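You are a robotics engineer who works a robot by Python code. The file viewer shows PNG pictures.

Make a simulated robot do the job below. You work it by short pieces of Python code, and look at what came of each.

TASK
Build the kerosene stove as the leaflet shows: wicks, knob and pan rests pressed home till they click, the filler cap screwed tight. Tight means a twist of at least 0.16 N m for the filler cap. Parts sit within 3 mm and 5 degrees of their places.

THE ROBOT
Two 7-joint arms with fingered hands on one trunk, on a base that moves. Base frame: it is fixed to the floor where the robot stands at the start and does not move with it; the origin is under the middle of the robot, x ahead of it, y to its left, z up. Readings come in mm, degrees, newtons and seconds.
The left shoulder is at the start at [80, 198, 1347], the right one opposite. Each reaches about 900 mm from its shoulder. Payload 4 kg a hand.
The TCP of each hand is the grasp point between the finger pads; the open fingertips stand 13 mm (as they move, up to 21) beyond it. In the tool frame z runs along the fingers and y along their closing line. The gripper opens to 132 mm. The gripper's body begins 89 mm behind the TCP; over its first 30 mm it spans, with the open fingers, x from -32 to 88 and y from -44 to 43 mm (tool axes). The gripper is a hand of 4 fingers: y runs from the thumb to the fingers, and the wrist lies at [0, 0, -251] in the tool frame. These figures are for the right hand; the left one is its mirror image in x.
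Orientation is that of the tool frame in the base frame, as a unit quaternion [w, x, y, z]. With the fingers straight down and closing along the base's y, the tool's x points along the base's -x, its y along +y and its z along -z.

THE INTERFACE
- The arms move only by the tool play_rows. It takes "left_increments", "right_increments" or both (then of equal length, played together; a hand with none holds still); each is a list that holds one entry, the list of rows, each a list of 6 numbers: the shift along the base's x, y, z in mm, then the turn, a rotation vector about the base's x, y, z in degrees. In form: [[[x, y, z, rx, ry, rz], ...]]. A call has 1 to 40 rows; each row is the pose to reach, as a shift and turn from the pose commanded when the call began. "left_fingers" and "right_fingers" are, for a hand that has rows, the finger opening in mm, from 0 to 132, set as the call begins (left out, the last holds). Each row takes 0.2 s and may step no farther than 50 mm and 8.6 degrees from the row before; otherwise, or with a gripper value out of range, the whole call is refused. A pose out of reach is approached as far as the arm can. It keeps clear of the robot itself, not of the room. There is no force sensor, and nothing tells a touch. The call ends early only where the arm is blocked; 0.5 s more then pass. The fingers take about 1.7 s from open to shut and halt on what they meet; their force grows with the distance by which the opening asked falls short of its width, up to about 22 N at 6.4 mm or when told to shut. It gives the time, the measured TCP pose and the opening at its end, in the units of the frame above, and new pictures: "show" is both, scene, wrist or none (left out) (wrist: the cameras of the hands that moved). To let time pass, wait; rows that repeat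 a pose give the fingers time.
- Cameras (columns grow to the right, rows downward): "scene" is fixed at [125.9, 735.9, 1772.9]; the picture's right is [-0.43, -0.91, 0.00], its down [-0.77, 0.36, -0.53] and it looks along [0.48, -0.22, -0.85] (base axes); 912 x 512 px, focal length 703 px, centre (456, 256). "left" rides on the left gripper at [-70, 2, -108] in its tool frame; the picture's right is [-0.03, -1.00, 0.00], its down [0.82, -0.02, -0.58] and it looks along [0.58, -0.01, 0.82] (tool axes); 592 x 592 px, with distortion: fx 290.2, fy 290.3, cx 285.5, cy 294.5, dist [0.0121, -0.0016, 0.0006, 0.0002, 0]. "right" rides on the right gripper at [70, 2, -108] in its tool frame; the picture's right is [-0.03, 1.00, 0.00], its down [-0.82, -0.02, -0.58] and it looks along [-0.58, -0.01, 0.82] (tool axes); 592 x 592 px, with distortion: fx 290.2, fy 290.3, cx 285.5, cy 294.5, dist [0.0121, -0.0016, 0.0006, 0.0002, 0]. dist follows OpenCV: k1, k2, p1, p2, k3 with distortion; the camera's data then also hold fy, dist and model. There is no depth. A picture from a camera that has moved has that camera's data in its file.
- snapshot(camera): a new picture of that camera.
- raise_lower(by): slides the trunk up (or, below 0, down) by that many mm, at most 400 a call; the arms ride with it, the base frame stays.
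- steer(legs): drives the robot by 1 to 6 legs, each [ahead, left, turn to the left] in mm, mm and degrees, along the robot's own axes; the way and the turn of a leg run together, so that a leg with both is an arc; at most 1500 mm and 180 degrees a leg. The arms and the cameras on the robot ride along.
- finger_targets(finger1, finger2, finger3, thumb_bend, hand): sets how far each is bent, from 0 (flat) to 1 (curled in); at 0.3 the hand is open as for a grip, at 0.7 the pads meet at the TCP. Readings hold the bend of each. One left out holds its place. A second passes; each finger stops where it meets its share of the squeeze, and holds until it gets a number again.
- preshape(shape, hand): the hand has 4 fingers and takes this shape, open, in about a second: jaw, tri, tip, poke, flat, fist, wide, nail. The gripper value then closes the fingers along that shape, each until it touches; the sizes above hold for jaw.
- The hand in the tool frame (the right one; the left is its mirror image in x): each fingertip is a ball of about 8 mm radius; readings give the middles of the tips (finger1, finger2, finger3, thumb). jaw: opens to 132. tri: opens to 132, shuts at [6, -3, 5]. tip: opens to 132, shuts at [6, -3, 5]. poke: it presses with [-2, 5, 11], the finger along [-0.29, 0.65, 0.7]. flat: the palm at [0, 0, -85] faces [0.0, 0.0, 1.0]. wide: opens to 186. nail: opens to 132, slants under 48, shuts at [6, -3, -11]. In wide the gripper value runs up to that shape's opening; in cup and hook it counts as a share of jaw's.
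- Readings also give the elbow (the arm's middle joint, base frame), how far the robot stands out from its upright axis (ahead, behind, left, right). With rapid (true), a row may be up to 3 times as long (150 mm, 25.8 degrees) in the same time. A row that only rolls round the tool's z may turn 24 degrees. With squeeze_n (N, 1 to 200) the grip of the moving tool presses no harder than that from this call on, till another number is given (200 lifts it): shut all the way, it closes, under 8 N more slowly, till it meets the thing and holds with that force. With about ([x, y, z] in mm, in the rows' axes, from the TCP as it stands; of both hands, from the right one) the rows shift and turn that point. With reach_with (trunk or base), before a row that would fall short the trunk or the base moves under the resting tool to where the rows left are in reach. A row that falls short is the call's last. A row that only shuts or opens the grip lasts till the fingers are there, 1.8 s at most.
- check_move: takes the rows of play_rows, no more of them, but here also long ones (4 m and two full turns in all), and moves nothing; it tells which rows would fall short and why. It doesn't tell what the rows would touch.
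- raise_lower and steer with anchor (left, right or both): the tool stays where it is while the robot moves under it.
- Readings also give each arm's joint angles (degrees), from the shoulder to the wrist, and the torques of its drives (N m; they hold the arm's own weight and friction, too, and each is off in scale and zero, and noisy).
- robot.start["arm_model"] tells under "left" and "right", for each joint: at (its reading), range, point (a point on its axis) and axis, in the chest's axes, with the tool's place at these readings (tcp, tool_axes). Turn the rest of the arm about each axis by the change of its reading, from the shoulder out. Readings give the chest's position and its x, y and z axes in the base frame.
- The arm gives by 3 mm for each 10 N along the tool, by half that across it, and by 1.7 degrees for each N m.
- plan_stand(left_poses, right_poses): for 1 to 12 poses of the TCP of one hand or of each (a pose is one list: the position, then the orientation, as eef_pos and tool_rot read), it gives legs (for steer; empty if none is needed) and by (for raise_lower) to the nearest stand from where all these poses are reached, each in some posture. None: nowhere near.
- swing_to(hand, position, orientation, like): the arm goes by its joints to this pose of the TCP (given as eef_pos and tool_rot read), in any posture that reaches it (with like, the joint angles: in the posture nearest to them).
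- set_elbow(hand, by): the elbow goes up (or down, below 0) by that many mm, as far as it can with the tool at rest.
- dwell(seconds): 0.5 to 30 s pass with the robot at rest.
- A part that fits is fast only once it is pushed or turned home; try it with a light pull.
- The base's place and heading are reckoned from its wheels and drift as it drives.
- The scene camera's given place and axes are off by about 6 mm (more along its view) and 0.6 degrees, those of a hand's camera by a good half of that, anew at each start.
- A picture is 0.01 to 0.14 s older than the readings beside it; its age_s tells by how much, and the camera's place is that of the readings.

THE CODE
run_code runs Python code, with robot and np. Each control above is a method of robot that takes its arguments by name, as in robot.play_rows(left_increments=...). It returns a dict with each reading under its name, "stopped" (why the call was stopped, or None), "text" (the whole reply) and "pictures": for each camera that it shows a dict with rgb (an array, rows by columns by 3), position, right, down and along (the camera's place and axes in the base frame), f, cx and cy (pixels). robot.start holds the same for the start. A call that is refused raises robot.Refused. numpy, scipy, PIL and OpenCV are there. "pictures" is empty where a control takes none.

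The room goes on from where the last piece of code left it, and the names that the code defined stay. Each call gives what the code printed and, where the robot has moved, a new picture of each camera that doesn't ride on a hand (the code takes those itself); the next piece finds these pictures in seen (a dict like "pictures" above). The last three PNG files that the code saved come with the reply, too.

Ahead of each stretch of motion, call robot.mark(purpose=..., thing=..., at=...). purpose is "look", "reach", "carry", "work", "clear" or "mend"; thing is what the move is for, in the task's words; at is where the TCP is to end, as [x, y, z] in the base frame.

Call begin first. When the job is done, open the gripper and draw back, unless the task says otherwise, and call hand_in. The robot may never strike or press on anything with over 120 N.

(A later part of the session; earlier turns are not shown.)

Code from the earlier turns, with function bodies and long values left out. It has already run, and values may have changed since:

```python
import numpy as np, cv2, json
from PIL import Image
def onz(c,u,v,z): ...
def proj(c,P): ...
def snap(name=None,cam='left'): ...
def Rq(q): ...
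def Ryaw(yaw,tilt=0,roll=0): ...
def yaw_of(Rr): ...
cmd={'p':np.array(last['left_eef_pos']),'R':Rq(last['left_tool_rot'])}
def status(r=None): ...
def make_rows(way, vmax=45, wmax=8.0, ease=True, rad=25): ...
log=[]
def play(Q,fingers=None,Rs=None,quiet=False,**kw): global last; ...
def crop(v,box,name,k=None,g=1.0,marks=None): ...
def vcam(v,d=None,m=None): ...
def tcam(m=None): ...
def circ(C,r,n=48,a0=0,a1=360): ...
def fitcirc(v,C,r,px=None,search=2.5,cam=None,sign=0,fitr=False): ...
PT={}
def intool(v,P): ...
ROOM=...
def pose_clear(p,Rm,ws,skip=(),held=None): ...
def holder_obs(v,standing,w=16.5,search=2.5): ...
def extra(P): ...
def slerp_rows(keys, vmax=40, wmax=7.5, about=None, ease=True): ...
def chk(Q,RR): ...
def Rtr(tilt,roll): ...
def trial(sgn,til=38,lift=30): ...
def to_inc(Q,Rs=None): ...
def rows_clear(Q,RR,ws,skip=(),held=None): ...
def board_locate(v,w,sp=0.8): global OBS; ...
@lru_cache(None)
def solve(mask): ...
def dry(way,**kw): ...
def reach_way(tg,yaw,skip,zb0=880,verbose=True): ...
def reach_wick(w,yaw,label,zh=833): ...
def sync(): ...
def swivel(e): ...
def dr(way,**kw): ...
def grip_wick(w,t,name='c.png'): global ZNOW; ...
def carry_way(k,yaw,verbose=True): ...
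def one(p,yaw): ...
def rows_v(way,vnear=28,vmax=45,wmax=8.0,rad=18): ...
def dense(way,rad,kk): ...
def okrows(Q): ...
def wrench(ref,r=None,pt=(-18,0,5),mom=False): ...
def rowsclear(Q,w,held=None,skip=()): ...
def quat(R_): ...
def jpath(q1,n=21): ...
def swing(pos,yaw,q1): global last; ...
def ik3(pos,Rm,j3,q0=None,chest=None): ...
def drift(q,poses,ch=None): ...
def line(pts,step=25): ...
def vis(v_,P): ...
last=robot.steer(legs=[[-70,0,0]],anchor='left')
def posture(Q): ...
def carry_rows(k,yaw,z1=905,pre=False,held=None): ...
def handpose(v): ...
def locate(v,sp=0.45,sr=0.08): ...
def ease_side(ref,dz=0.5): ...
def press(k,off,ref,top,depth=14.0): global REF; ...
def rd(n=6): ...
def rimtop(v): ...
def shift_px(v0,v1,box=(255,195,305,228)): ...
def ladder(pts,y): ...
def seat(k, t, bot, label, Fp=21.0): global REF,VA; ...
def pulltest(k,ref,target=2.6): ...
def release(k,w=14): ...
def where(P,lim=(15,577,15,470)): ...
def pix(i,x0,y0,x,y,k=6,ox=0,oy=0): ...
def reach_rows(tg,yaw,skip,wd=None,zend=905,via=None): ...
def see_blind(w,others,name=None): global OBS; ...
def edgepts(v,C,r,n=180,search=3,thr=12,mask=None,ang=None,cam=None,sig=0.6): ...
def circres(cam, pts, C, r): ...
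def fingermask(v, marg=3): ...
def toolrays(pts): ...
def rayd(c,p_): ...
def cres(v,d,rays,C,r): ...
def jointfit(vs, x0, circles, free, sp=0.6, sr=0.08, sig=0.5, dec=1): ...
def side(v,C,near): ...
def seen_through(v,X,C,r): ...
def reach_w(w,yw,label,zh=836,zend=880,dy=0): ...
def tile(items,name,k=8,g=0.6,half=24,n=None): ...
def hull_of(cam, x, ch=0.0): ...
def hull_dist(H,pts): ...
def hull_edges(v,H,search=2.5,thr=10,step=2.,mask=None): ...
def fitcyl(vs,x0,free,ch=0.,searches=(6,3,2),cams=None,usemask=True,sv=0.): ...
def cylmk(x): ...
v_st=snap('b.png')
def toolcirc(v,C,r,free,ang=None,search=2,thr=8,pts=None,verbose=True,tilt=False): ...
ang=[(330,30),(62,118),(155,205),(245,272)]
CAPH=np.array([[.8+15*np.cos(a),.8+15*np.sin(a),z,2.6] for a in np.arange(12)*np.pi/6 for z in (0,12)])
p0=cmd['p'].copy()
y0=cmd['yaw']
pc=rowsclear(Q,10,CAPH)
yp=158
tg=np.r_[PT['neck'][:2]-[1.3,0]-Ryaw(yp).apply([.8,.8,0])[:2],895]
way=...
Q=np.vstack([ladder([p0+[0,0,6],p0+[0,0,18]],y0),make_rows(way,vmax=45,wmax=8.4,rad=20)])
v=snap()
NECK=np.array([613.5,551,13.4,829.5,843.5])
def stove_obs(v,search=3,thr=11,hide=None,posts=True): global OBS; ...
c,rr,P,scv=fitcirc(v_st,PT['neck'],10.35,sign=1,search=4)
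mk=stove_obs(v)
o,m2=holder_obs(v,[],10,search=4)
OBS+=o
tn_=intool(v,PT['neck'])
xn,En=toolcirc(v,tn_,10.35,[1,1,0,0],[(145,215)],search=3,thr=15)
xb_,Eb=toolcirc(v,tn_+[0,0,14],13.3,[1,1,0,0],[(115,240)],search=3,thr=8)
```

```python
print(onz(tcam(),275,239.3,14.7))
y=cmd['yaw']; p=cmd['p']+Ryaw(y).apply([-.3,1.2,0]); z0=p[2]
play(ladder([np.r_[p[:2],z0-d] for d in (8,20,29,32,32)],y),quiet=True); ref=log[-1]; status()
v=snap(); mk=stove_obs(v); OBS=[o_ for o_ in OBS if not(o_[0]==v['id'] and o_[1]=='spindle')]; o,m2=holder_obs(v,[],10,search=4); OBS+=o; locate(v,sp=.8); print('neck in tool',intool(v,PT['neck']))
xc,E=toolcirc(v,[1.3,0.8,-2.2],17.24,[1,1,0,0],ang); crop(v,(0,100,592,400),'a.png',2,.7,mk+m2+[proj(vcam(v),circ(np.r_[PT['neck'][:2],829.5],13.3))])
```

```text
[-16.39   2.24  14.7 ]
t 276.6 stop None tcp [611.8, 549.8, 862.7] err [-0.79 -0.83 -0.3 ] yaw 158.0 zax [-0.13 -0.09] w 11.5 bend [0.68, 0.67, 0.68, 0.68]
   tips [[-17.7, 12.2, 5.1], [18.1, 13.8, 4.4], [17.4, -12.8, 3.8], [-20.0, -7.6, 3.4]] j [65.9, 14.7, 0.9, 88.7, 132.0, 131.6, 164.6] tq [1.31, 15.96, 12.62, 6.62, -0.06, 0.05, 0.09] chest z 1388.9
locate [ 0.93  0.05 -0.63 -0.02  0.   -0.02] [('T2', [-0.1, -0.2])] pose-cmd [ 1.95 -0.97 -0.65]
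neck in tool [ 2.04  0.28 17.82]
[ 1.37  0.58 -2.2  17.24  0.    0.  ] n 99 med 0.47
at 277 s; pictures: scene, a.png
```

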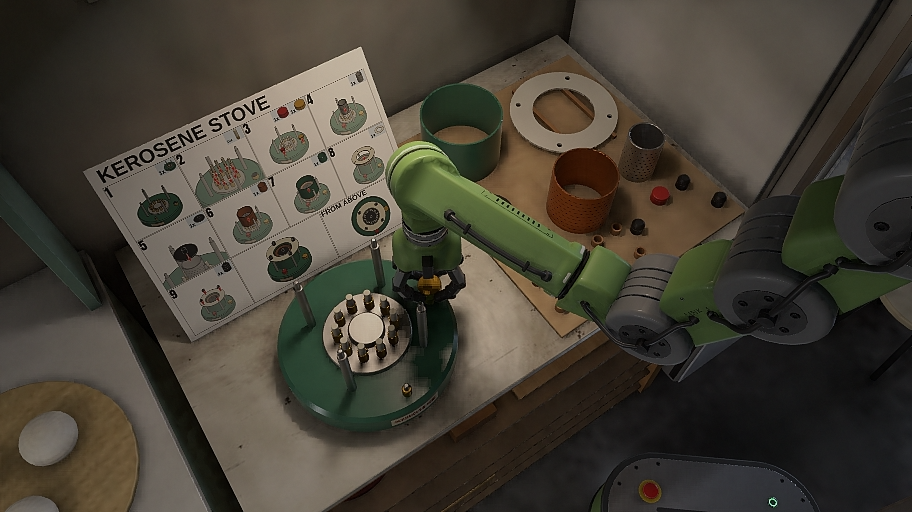

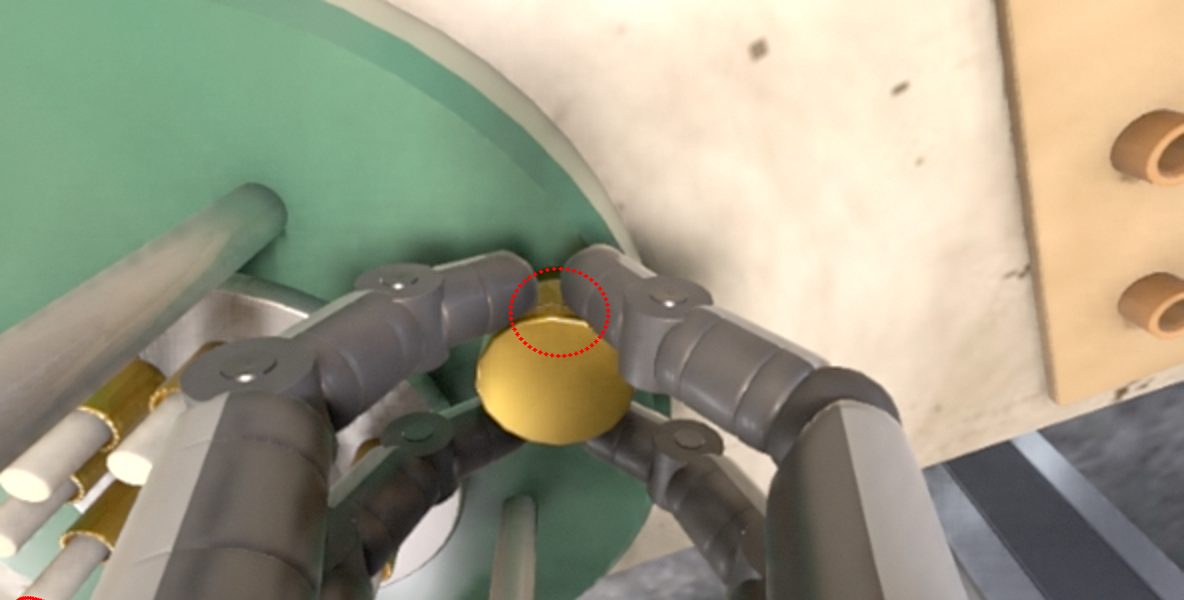

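```python
import inspect
v=snap('now.png'); s_pre=snap(cam='scene'); Image.fromarray(s_pre['rgb']).resize((1824,1024),Image.BICUBIC).save('scene.png')
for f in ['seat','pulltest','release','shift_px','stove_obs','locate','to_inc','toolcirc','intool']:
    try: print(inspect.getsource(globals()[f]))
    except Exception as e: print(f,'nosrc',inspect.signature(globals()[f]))
```

```text
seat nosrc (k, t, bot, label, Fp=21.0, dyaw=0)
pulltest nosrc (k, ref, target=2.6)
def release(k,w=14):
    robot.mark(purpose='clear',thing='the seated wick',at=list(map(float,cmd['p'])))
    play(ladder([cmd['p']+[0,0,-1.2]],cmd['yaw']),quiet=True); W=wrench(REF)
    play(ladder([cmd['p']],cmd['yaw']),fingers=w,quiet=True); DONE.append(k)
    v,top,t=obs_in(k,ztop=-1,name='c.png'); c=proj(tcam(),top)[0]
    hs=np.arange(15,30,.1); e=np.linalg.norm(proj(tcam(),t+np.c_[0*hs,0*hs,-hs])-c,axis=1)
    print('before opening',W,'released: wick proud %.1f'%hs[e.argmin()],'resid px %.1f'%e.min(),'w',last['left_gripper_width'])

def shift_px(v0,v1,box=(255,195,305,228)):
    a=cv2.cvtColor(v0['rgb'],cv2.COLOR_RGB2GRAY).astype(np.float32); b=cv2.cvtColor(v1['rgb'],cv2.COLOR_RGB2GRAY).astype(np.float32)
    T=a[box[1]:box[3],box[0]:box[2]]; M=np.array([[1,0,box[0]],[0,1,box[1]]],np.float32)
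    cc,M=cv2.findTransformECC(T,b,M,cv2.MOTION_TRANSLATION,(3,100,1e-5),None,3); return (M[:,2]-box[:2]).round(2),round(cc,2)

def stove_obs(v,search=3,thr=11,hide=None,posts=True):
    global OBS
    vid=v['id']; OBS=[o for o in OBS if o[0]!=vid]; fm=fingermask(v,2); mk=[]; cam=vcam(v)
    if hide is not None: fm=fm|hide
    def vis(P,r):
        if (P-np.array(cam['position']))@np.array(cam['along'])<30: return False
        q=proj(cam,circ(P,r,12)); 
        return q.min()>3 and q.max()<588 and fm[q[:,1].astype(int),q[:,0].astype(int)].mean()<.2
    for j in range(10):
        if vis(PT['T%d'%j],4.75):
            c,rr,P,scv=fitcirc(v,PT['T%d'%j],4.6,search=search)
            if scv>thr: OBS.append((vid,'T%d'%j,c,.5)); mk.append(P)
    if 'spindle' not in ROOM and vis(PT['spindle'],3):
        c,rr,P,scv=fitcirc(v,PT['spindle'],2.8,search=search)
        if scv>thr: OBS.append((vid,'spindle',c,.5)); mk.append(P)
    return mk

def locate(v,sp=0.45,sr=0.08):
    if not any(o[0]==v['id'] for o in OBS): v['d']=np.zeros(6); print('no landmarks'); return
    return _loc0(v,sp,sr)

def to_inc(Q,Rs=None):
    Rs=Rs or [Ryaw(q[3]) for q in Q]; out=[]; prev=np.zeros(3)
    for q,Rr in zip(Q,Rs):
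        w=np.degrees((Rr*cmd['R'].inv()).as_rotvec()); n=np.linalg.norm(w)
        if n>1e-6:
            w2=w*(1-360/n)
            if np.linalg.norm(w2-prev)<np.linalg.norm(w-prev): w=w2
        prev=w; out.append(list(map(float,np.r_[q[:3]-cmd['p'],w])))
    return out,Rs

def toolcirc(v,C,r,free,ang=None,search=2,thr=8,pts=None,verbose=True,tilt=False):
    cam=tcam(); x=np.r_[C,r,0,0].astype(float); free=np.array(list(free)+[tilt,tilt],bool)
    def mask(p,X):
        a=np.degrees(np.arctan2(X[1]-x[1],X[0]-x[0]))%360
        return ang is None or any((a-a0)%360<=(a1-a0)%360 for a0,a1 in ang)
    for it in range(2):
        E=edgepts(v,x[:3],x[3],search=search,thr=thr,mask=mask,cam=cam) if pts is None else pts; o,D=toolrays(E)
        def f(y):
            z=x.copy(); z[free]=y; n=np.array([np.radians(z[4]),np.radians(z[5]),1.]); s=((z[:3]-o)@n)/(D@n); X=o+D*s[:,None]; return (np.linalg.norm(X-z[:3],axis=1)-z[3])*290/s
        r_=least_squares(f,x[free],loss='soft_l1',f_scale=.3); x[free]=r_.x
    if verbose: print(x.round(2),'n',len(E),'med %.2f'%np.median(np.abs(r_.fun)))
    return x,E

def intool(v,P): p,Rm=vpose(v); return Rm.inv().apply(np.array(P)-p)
at 277 s; pictures: now.png, scene.png
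```

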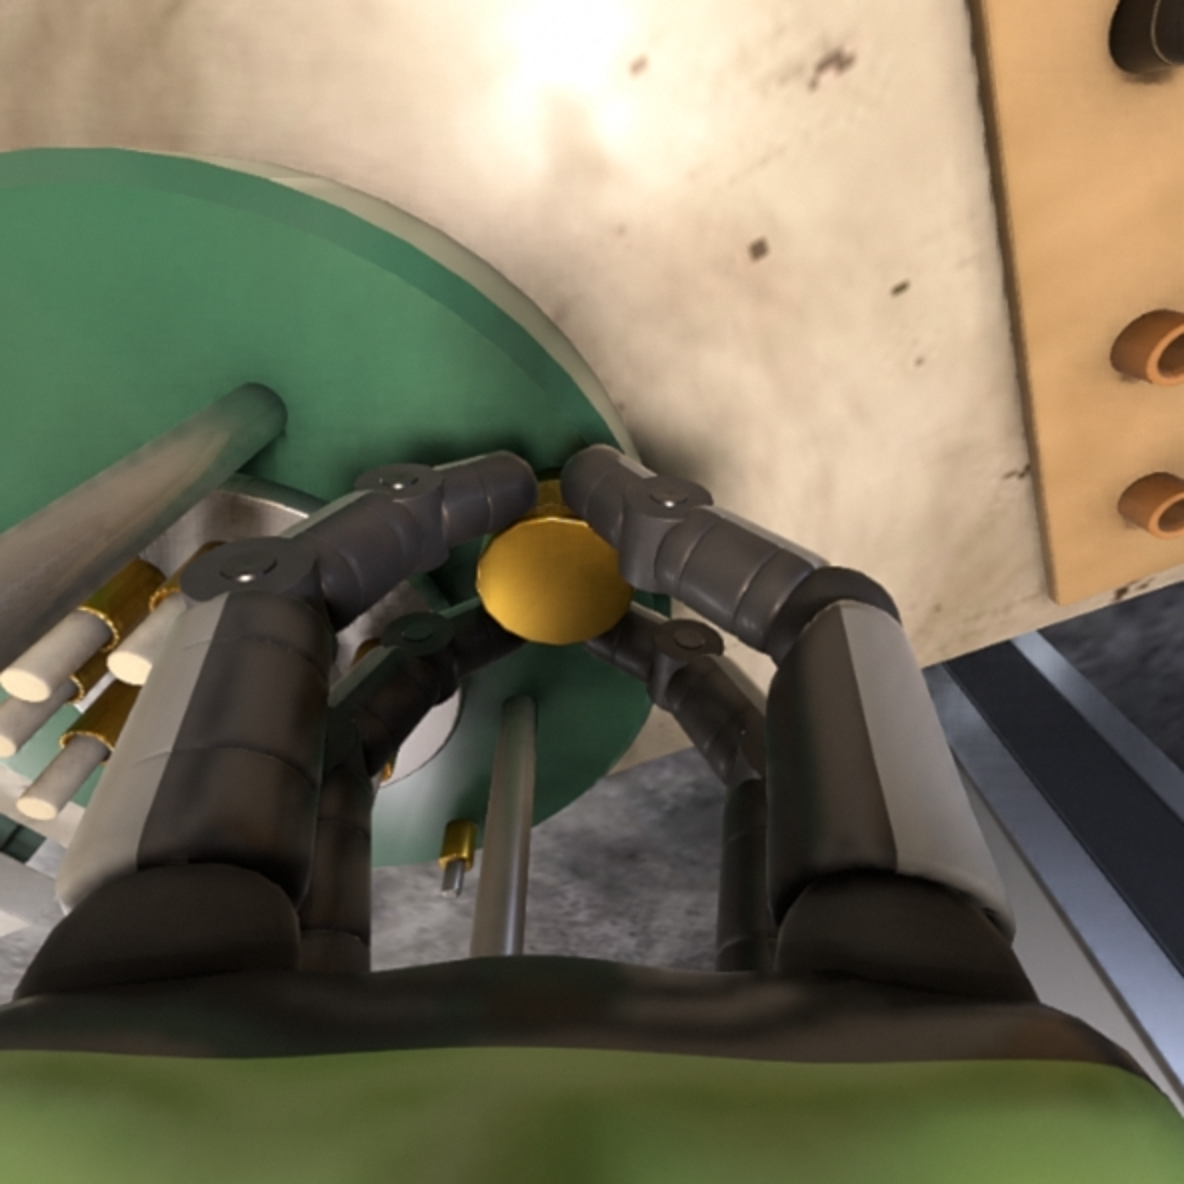

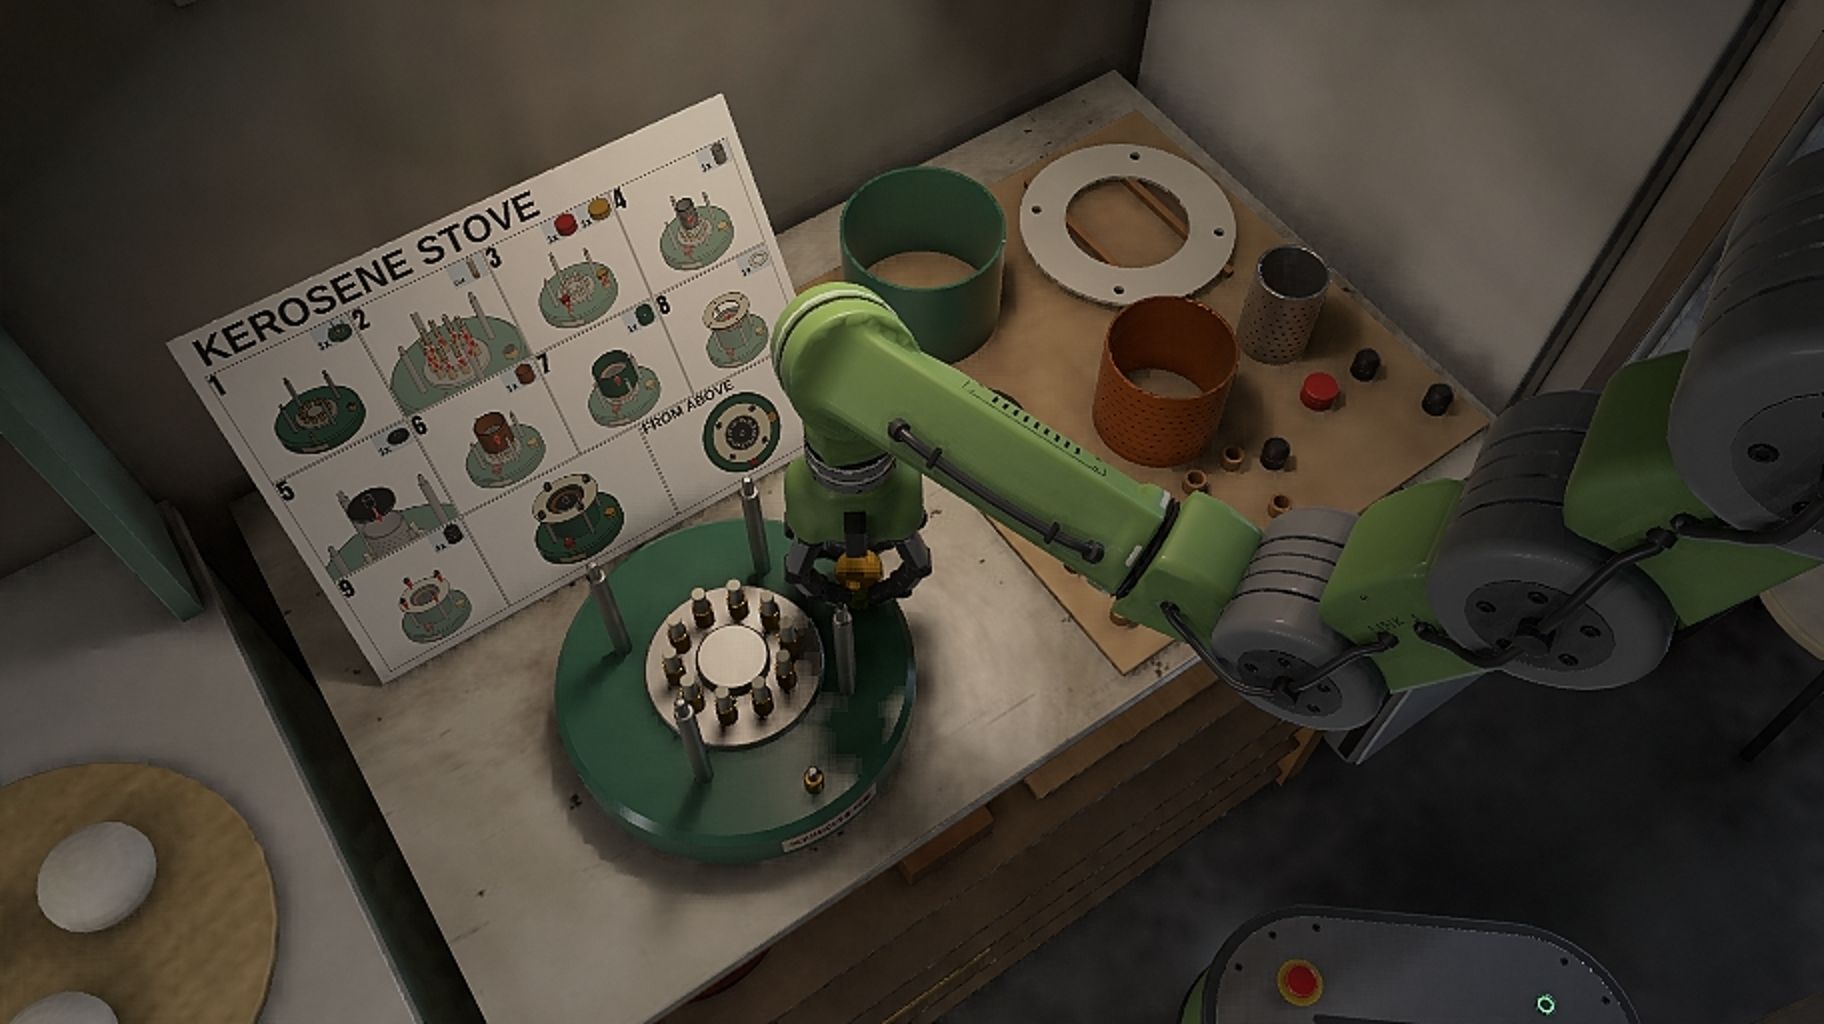

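```python
ref=log[-1]
robot.mark(purpose='carry',thing='the filler cap',at=[612.6,550.6,850.0])
p0=cmd['p'].copy()
for dz in [-4,-6.5,-9,-11,-13,-15]:
    play(ladder([p0+[0,0,dz]],158),quiet=True); W=wrench(ref)
    print(dz,last['left_eef_pos'],W,last['left_joint torques'][6],last['left_fingertips'])
    if W[2]>3 or np.hypot(W[0],W[1])>3: break
v=snap(); crop(v,(216,200,336,340),'c.png',g=.7)
x,E=toolcirc(v,[1.3,.6,-2.2],17.3,[1,1,1,0])
```

```text
-4 [612.5, 550.8, 858.9] [-0.22 -0.46 -0.14] 0.12 [[-17.7, 12.2, 5.1], [18.1, 13.8, 4.4], [17.4, -12.8, 3.8], [-20.0, -7.6, 3.4]]
-6.5 [612.4, 550.7, 856.8] [-1.78 -0.42  1.63] 0.14 [[-17.7, 12.2, 5.1], [18.1, 13.8, 4.4], [17.4, -12.8, 3.8], [-20.0, -7.6, 3.4]]
-9 [611.9, 551.4, 854.1] [-2.99 -1.17  0.64] 0.16 [[-17.7, 12.2, 5.1], [18.1, 13.8, 4.4], [17.4, -12.8, 3.8], [-20.0, -7.6, 3.4]]
[ 1.84  0.42 -1.84 17.3   0.    0.  ] n 160 med 0.32
at 278 s; pictures: scene, c.png
```

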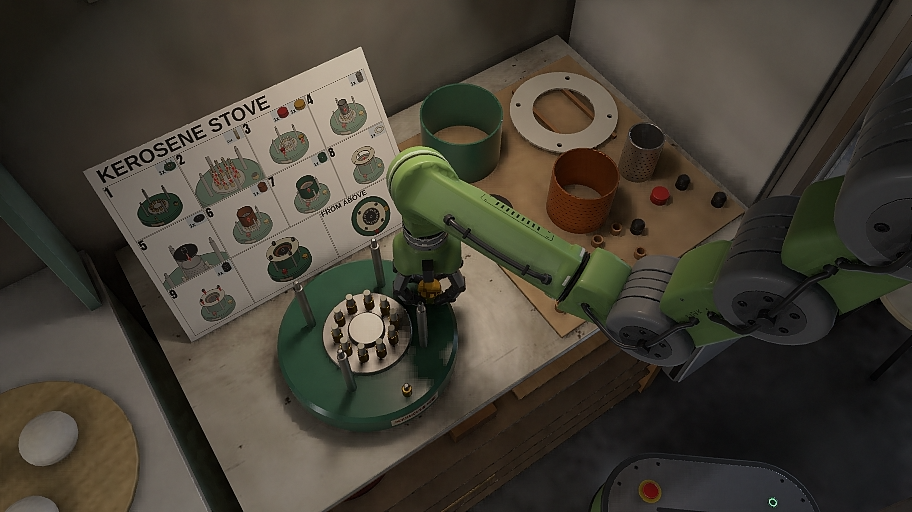

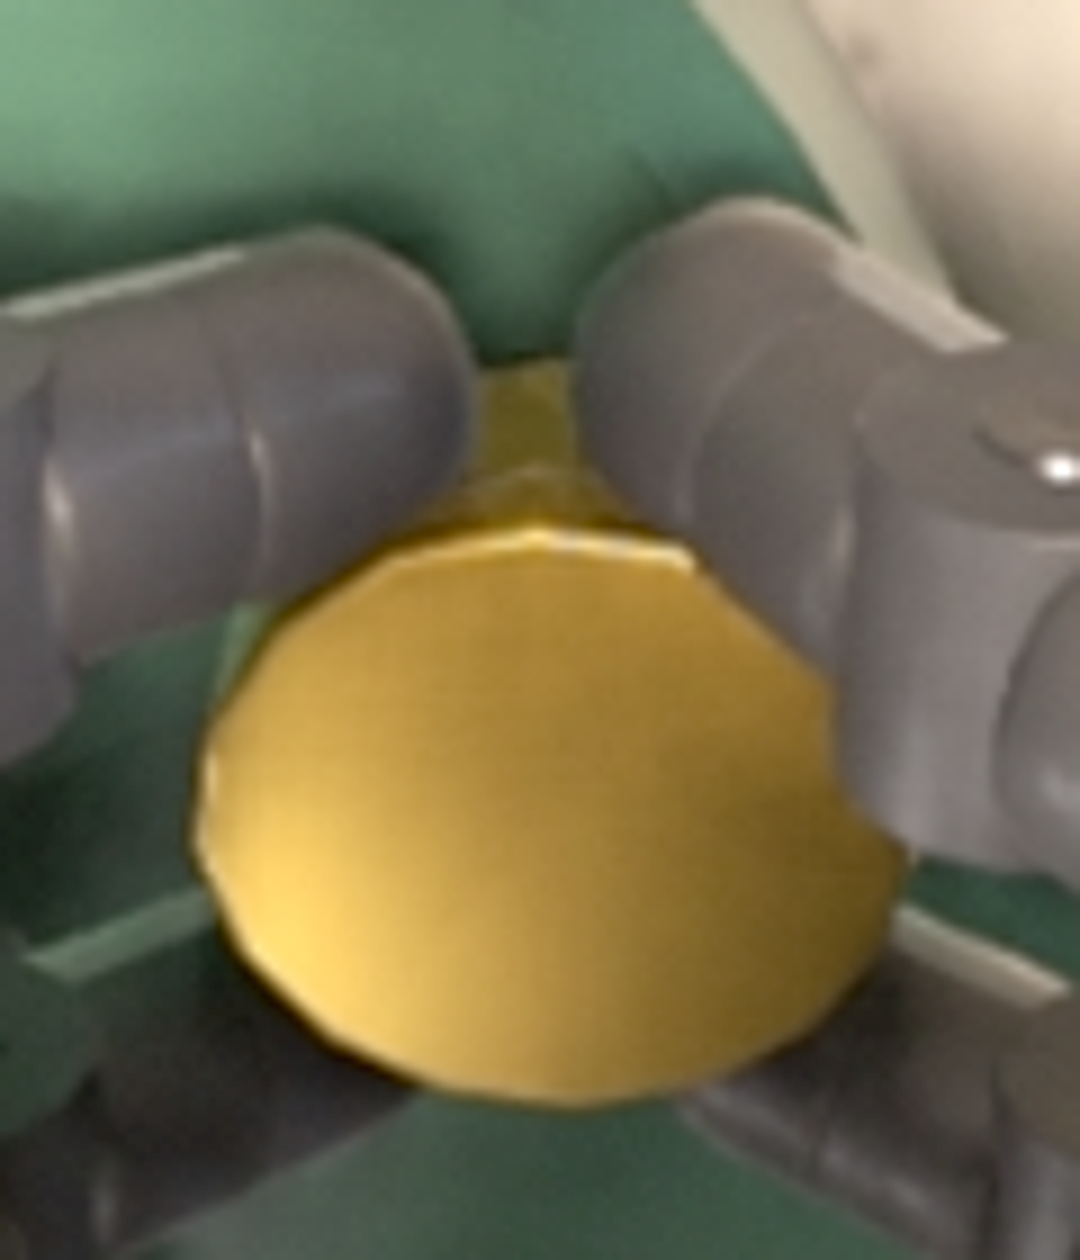

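```python
p0=p0+Ryaw(158).apply([1.2,0.4,0])
for dz in [-11,-13,-15,-17]:
    play(ladder([p0+[0,0,dz]],158),quiet=True); W=wrench(ref)
    print(dz,last['left_eef_pos'],W,last['left_joint torques'][6],last['left_fingertips'])
    if W[2]>3 or np.hypot(W[0],W[1])>3.5: break
v=snap(); crop(v,(216,200,336,340),'c.png',g=.7)
x,E=toolcirc(v,[1.3,.6,-2.2],17.3,[1,1,1,0])
```

```text
-11 [613.3, 550.9, 853.8] [-0.28 -2.46  0.46] 0.06 [[-17.7, 12.2, 5.1], [18.1, 13.8, 4.4], [17.4, -12.8, 3.8], [-20.5, -7.3, 3.2]]
-13 [613.3, 551.0, 853.5] [-1.9  -1.14  7.14] 0.13 [[-17.7, 12.2, 5.1], [18.1, 13.8, 4.4], [17.4, -12.8, 3.8], [-20.5, -7.3, 3.2]]
[ 0.99  0.22 -3.19 17.3   0.    0.  ] n 160 med 0.26
at 280 s; pictures: scene, c.png
```

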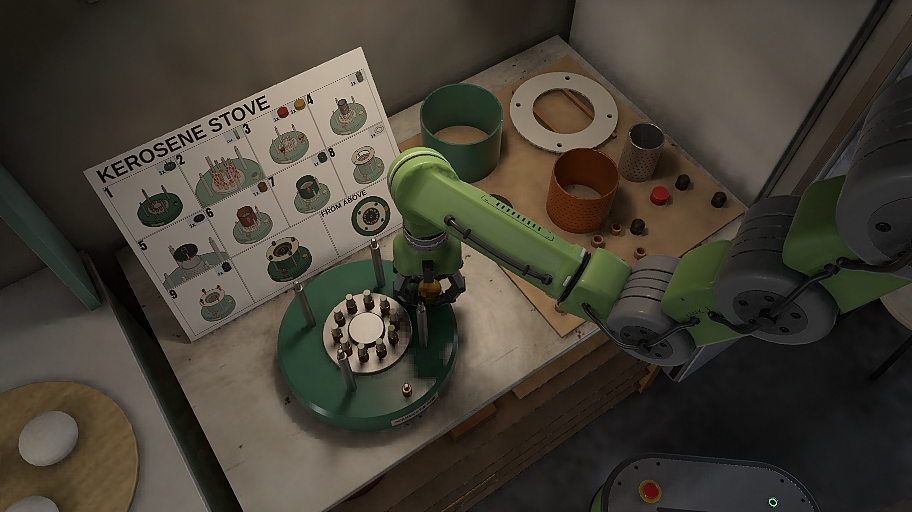

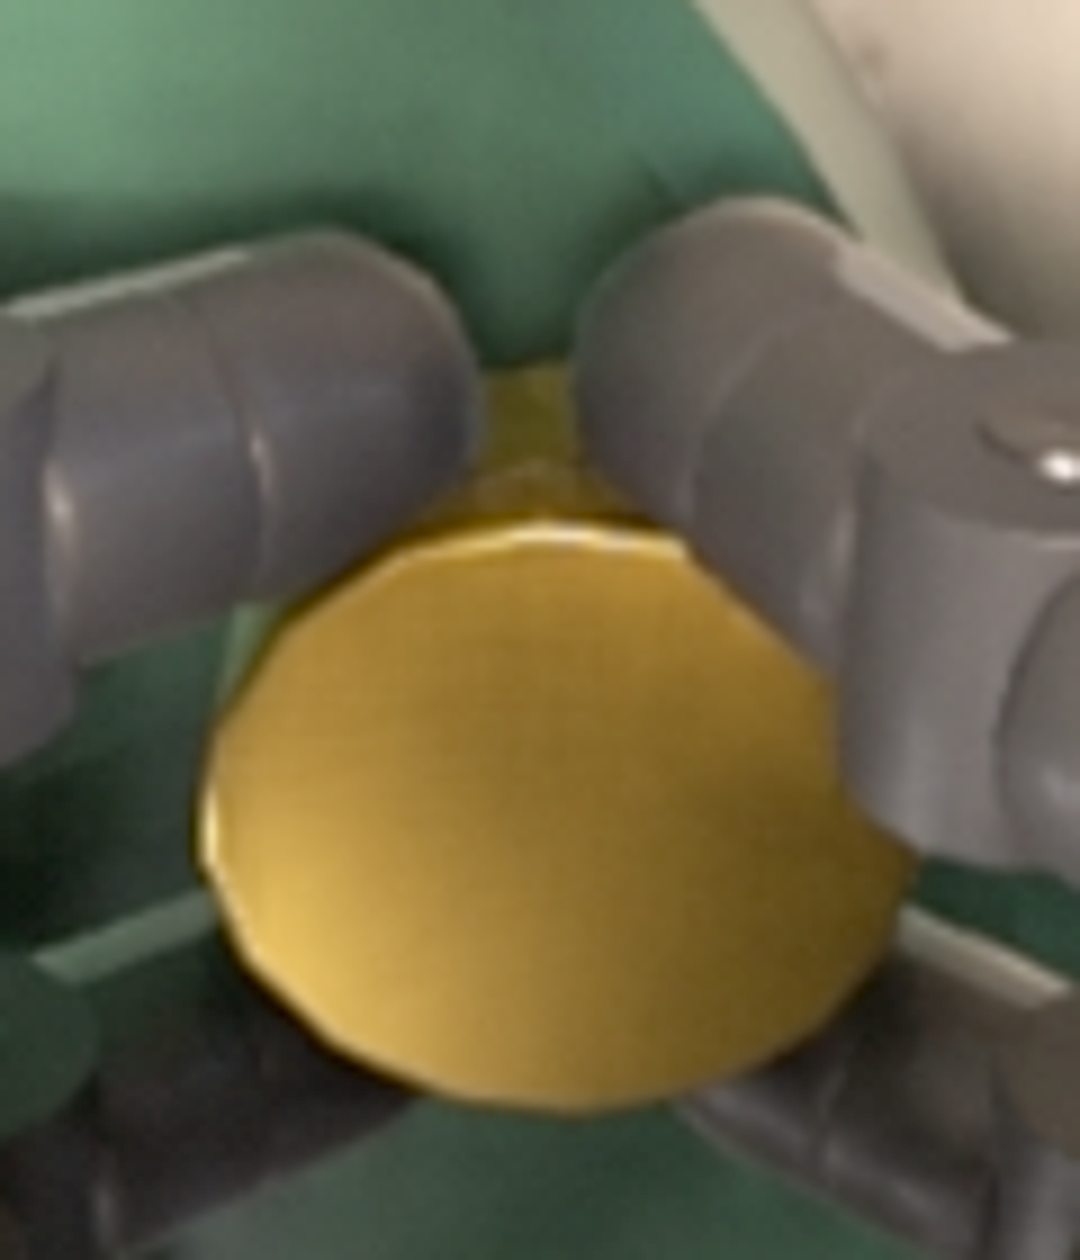

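```python
offc=np.array([1.2,0.3,0]); A=cmd['p']+Ryaw(158).apply(offc); print('axis',A)
def stroke(y1,dz=0,step=8.2,offc=offc,dA=np.zeros(3),ease=True):
    global A
    y0=cmd['yaw']; n=max(1,int(np.ceil(abs(y1-y0)/step))); Q=[]
    for t in np.arange(1,n+1)/n:
        y_=y0+(y1-y0)*t; Q.append(np.r_[A+t*(dA+[0,0,dz])-Ryaw(y_).apply(offc),y_])
    A=A+dA+[0,0,dz]; play(np.array(Q),quiet=True); W=wrench(ref,pt=(0,0,5),mom=True)
    print('yaw %.0f'%y1,'meas %.1f'%yaw_of(Rq(last['left_tool_rot'])),last['left_eef_pos'],'W',W,'tq7',last['left_joint torques'][6],'Fbase',Ryaw(y1).apply(W[:3]).round(1),last['left_fingertips'])
    return W
robot.mark(purpose='work',thing='the filler cap',at=list(map(float,cmd['p'])))
W=stroke(110,dz=0.3)
v=snap(); crop(v,(176,160,376,360),'c.png',g=.7)
x,E=toolcirc(v,[1.3,.6,-2.2],17.3,[1,1,1,0])
```

```text
axis [610.62 552.17 850.  ]
yaw 110 meas 110.0 [611.5, 550.3, 851.1] W [-0.81 -2.72  5.56 -0.03] tq7 0.12 Fbase [-2.3 -1.7 -5.6] [[-17.7, 12.2, 5.1], [17.9, 13.7, 3.6], [17.4, -12.8, 3.8], [-20.5, -7.3, 3.2]]
[ 0.9   0.26 -3.51 17.3   0.    0.  ] n 150 med 0.33
at 281 s; pictures: scene, c.png
```

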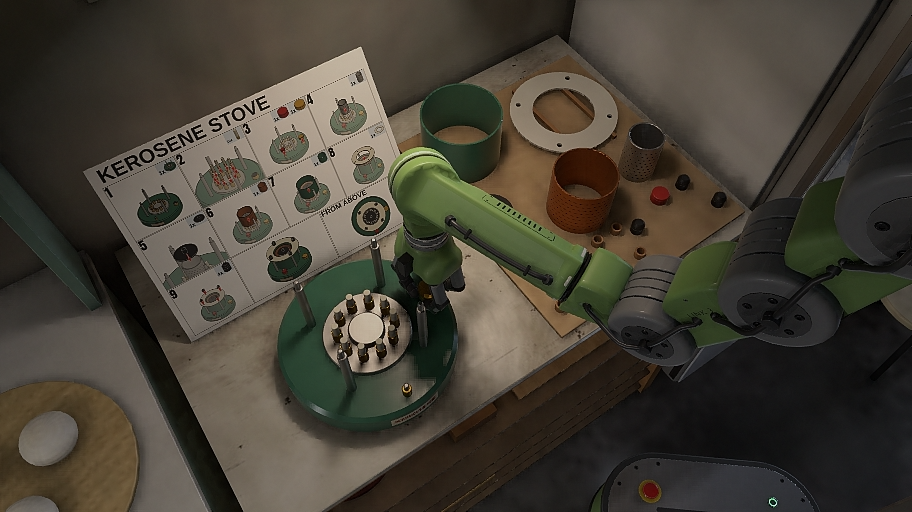

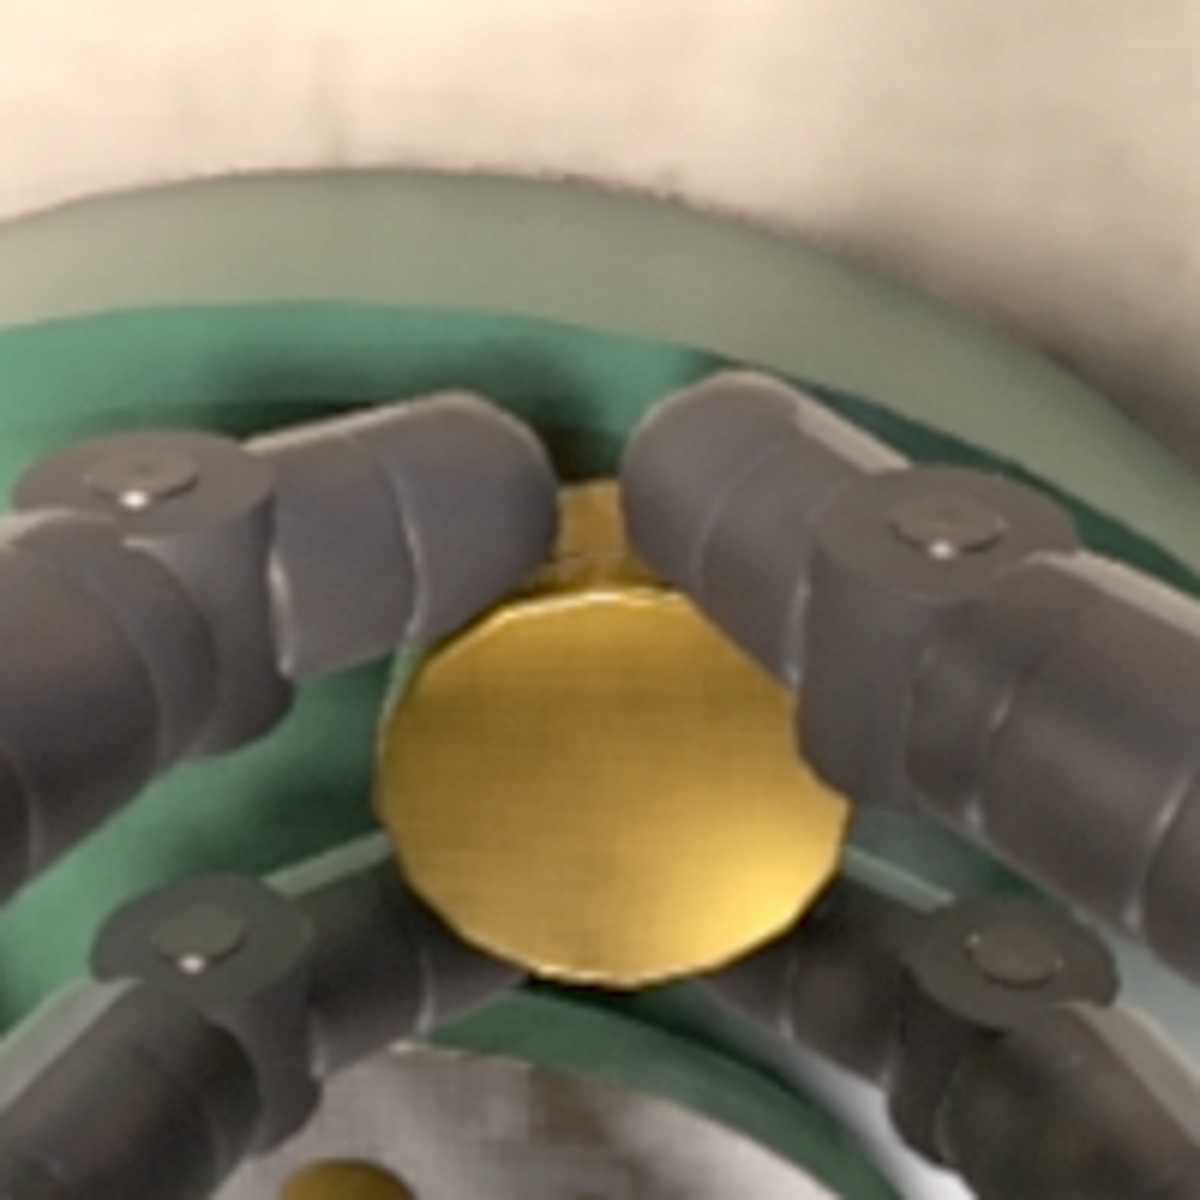

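```python
for y_ in [30,20,10,5,0]:
    print(y_,pose_clear(np.r_[A[:2]+[1.5,0],850]-Ryaw(y_).apply(offc),Ryaw(y_),[12,36],skip=('neck',)))
W=stroke(60,dz=-0.2,dA=np.array([1.0,0.6,0]))
if abs(W[3])<.15 and np.hypot(*W[:2])<5:
    F=Ryaw(60).apply(W[:3]); W=stroke(8,dz=-0.4,dA=np.r_[-.3*F[:2],0])
v=snap(); crop(v,(176,160,376,360),'c.png',g=.7)
x,E=toolcirc(v,[1.,.3,-3],17.3,[1,1,1,0])
```

```text
30 [(8.0, 'tank'), (10.4, 'U7'), (10.7, 'U8'), (10.9, 'P2'), (32.6, 'P3'), (34.3, 'U6'), (35.1, 'U9'), (58.0, 'U5'), (58.7, 'table'), (59.0, 'U0'), (75.8, 'U4'), (76.5, 'U1'), (85.5, 'U3'), (85.7, 'U2'), (92.8, 'spindle'), (113.4, 'board'), (115.8, 'P0'), (116.3, 'P1'), (123.0, 'rest0'), (131.6, 'hw5'), (136.5, 'disc'), (158.7, 'discknob'), (160.1, 'hw0'), (167.8, 'hw6'), (191.5, 'hw1'), (197.6, 'green'), (202.1, 'orange'), (206.1, 'hw7'), (226.1, 'hw2'), (245.5, 'hw8'), (262.7, 'hw3'), (285.6, 'hw9'), (300.6, 'hw4'), (316.7, 'rest1'), (367.0, 'gray'), (382.0, 'knob'), (435.6, 'rest2'), (469.2, 'rest3')]
20 [(8.0, 'tank'), (8.4, 'U8'), (12.1, 'P2'), (15.5, 'U7'), (29.1, 'P3'), (29.9, 'U6'), (30.6, 'U9'), (54.6, 'U5'), (55.2, 'U0'), (58.7, 'table'), (74.4, 'U1'), (77.5, 'U4'), (85.5, 'U2'), (87.4, 'U3'), (93.7, 'spindle'), (114.2, 'P0'), (114.2, 'P1'), (114.5, 'board'), (125.9, 'rest0'), (130.4, 'hw5'), (134.7, 'disc'), (156.7, 'discknob'), (156.7, 'hw0'), (167.2, 'hw6'), (188.9, 'hw1'), (199.3, 'green'), (204.0, 'orange'), (205.9, 'hw7'), (224.1, 'hw2'), (245.6, 'hw8'), (261.2, 'hw3'), (285.8, 'hw9'), (299.4, 'hw4'), (316.3, 'rest1'), (368.8, 'gray'), (382.3, 'knob'), (436.0, 'rest2'), (468.6, 'rest3')]
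10 [(8.0, 'tank'), (10.0, 'U8'), (11.7, 'U7'), (16.6, 'P2'), (21.7, 'P3'), (27.5, 'U6'), (28.6, 'U9'), (52.5, 'U5'), (53.6, 'U0'), (58.7, 'table'), (74.2, 'U4'), (74.3, 'U1'), (87.5, 'U2'), (88.5, 'U3'), (96.4, 'spindle'), (112.2, 'P1'), (113.1, 'P0'), (116.6, 'board'), (124.4, 'rest0'), (130.8, 'hw5'), (134.2, 'disc'), (154.7, 'hw0'), (156.2, 'discknob'), (168.1, 'hw6'), (187.7, 'hw1'), (202.6, 'green'), (205.4, 'orange'), (207.2, 'hw7'), (223.6, 'hw2'), (247.1, 'hw8'), (261.2, 'hw3'), (287.4, 'hw9'), (299.7, 'hw4'), (317.4, 'rest1'), (370.2, 'gray'), (384.2, 'knob'), (437.9, 'rest2'), (469.5, 'rest3')]
5 [(8.0, 'tank'), (9.4, 'U7'), (12.1, 'U8'), (18.1, 'P3'), (20.3, 'P2'), (27.3, 'U6'), (28.6, 'U9'), (52.4, 'U5'), (53.7, 'U0'), (58.7, 'table'), (73.3, 'U4'), (75.1, 'U1'), (86.7, 'U3'), (89.1, 'U2'), (98.4, 'spindle'), (111.9, 'P1'), (113.3, 'P0'), (115.9, 'board'), (123.4, 'rest0'), (131.6, 'hw5'), (134.5, 'disc'), (154.2, 'hw0'), (156.5, 'discknob'), (169.2, 'hw6'), (187.7, 'hw1'), (204.1, 'orange'), (204.8, 'green'), (208.3, 'hw7'), (223.9, 'hw2'), (248.4, 'hw8'), (261.7, 'hw3'), (288.8, 'hw9'), (300.3, 'hw4'), (318.6, 'rest1'), (369.0, 'gray'), (385.7, 'knob'), (439.5, 'rest2'), (470.6, 'rest3')]
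0 [(7.9, 'U7'), (8.0, 'tank'), (14.4, 'P2'), (14.8, 'U8'), (15.4, 'P3'), (28.0, 'U6'), (29.3, 'U9'), (52.9, 'U5'), (54.3, 'U0'), (58.7, 'table'), (73.0, 'U4'), (76.5, 'U1'), (85.4, 'U3'), (88.6, 'U2'), (100.7, 'spindle'), (112.2, 'P1'), (114.0, 'P0'), (115.1, 'board'), (122.7, 'rest0'), (132.7, 'hw5'), (135.1, 'disc'), (154.2, 'hw0'), (157.2, 'discknob'), (170.5, 'hw6'), (188.1, 'hw1'), (203.2, 'orange'), (207.4, 'green'), (209.9, 'hw7'), (224.6, 'hw2'), (250.0, 'hw8'), (262.6, 'hw3'), (290.1, 'hw9'), (301.4, 'hw4'), (320.1, 'rest1'), (368.1, 'gray'), (385.1, 'knob'), (438.7, 'rest2'), (472.0, 'rest3')]
yaw 60 meas 60.1 [611.2, 550.2, 850.7] W [-0.3  -2.2   4.08  0.01] tq7 0.1 Fbase [-2.1  0.8 -4.1] [[-17.7, 12.2, 5.1], [17.9, 13.7, 3.6], [17.4, -12.8, 3.8], [-21.7, -7.0, 3.5]]
yaw 8 meas 7.8 [610.4, 550.4, 850.1] W [-1.67 -2.51  4.69  0.01] tq7 0.1 Fbase [-2.   2.3 -4.7] [[-17.7, 12.2, 5.1], [17.9, 13.7, 3.6], [17.4, -12.8, 3.8], [-21.7, -7.0, 3.5]]
[ 0.51  0.14 -3.75 17.3   0.    0.  ] n 142 med 0.31
at 285 s; pictures: scene, c.png
```

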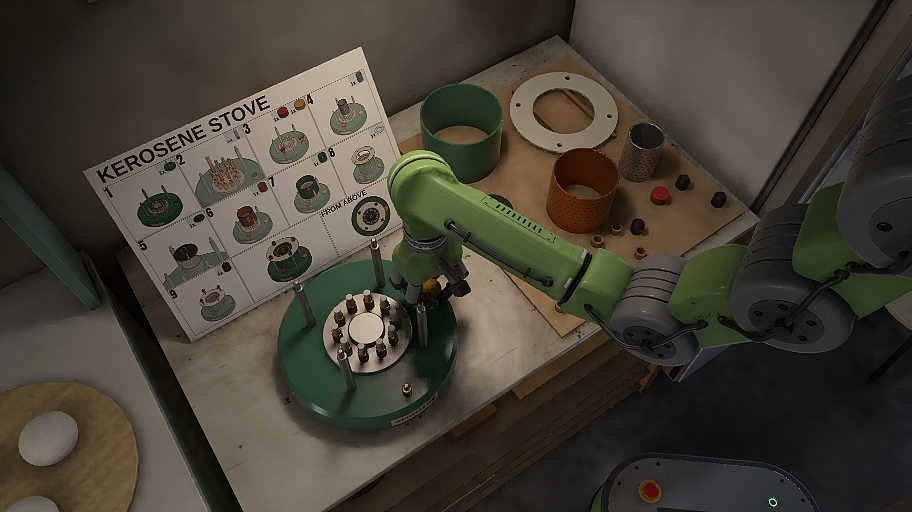

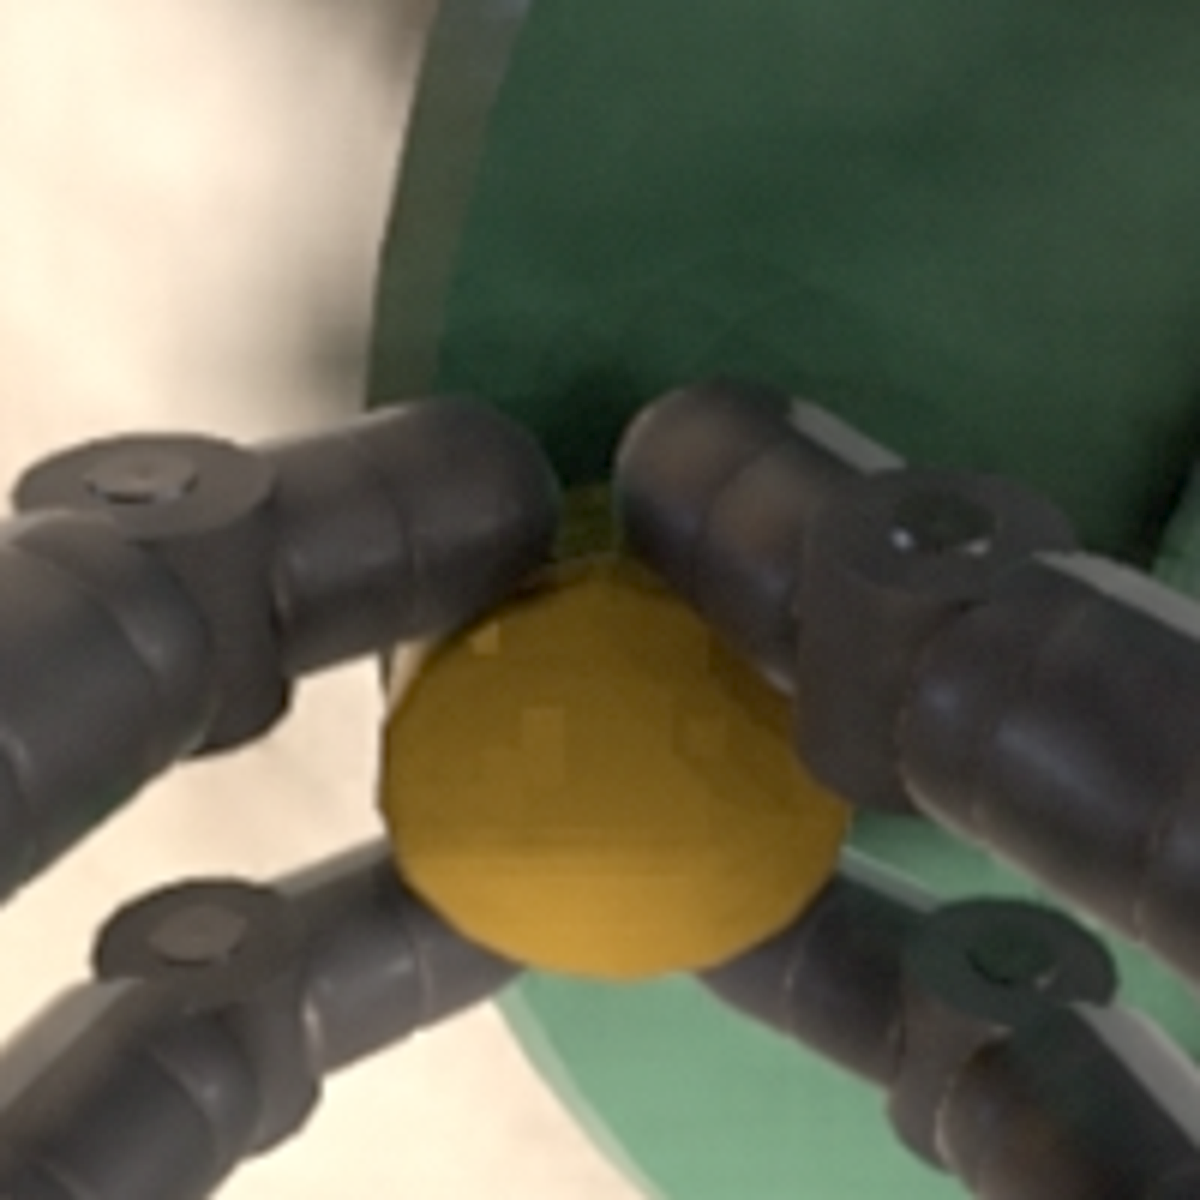

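```python
print('A',A,'cmd',cmd['p'])
F=np.array([-2,2.3]); A[:2]=A[:2]-.2*F; A[2]=849.5
def regrip(y1,w=34,sq=14,roll=20):
    y0=cmd['yaw']; n=int(np.ceil(abs(y1-y0)/roll)); p=A.copy()
    ws=np.ones(n+1); ws[0]=.5; ws[-1]=.5; ss=np.cumsum(ws)/ws.sum()
    Q=[np.r_[cmd['p']+[0,0,1.0],y0],np.r_[cmd['p']+[0,0,1.0],y0],np.r_[p,y0]]+[np.r_[p,y0+(y1-y0)*s] for s in ss]
    robot.mark(purpose='reach',thing='the filler cap',at=list(map(float,p)))
    play(np.array(Q),fingers=w)
regrip(156)
ref=log[-1]
v=snap(); crop(v,(176,160,376,360),'c.png',g=.7)
x,E=toolcirc(v,[0,0,-3],17.3,[1,1,1,0])
```

```text
A [612.24 552.52 849.7 ] cmd [611.01 552.65 849.7 ]
t 287.4 stop None tcp [613.2, 552.5, 849.0] err [ 0.56  0.44 -0.5 ] yaw 156.1 zax [ 0.11 -0.02] w 34.1 bend [0.6, 0.6, 0.6, 0.6]
   tips [[-18.5, 24.3, 5.3], [17.7, 24.9, 4.8], [18.1, -25.2, 5.2], [-19.1, -24.9, 4.7]] j [66.1, 13.4, 3.0, 85.3, 135.0, 127.0, 165.6] tq [0.37, 14.92, 12.46, 6.78, -0.05, 0.02, 0.14] chest z 1388.8
[-1.57 -0.19 -4.79 17.3   0.    0.  ] n 72 med 0.56
at 287 s; pictures: scene, c.png
```

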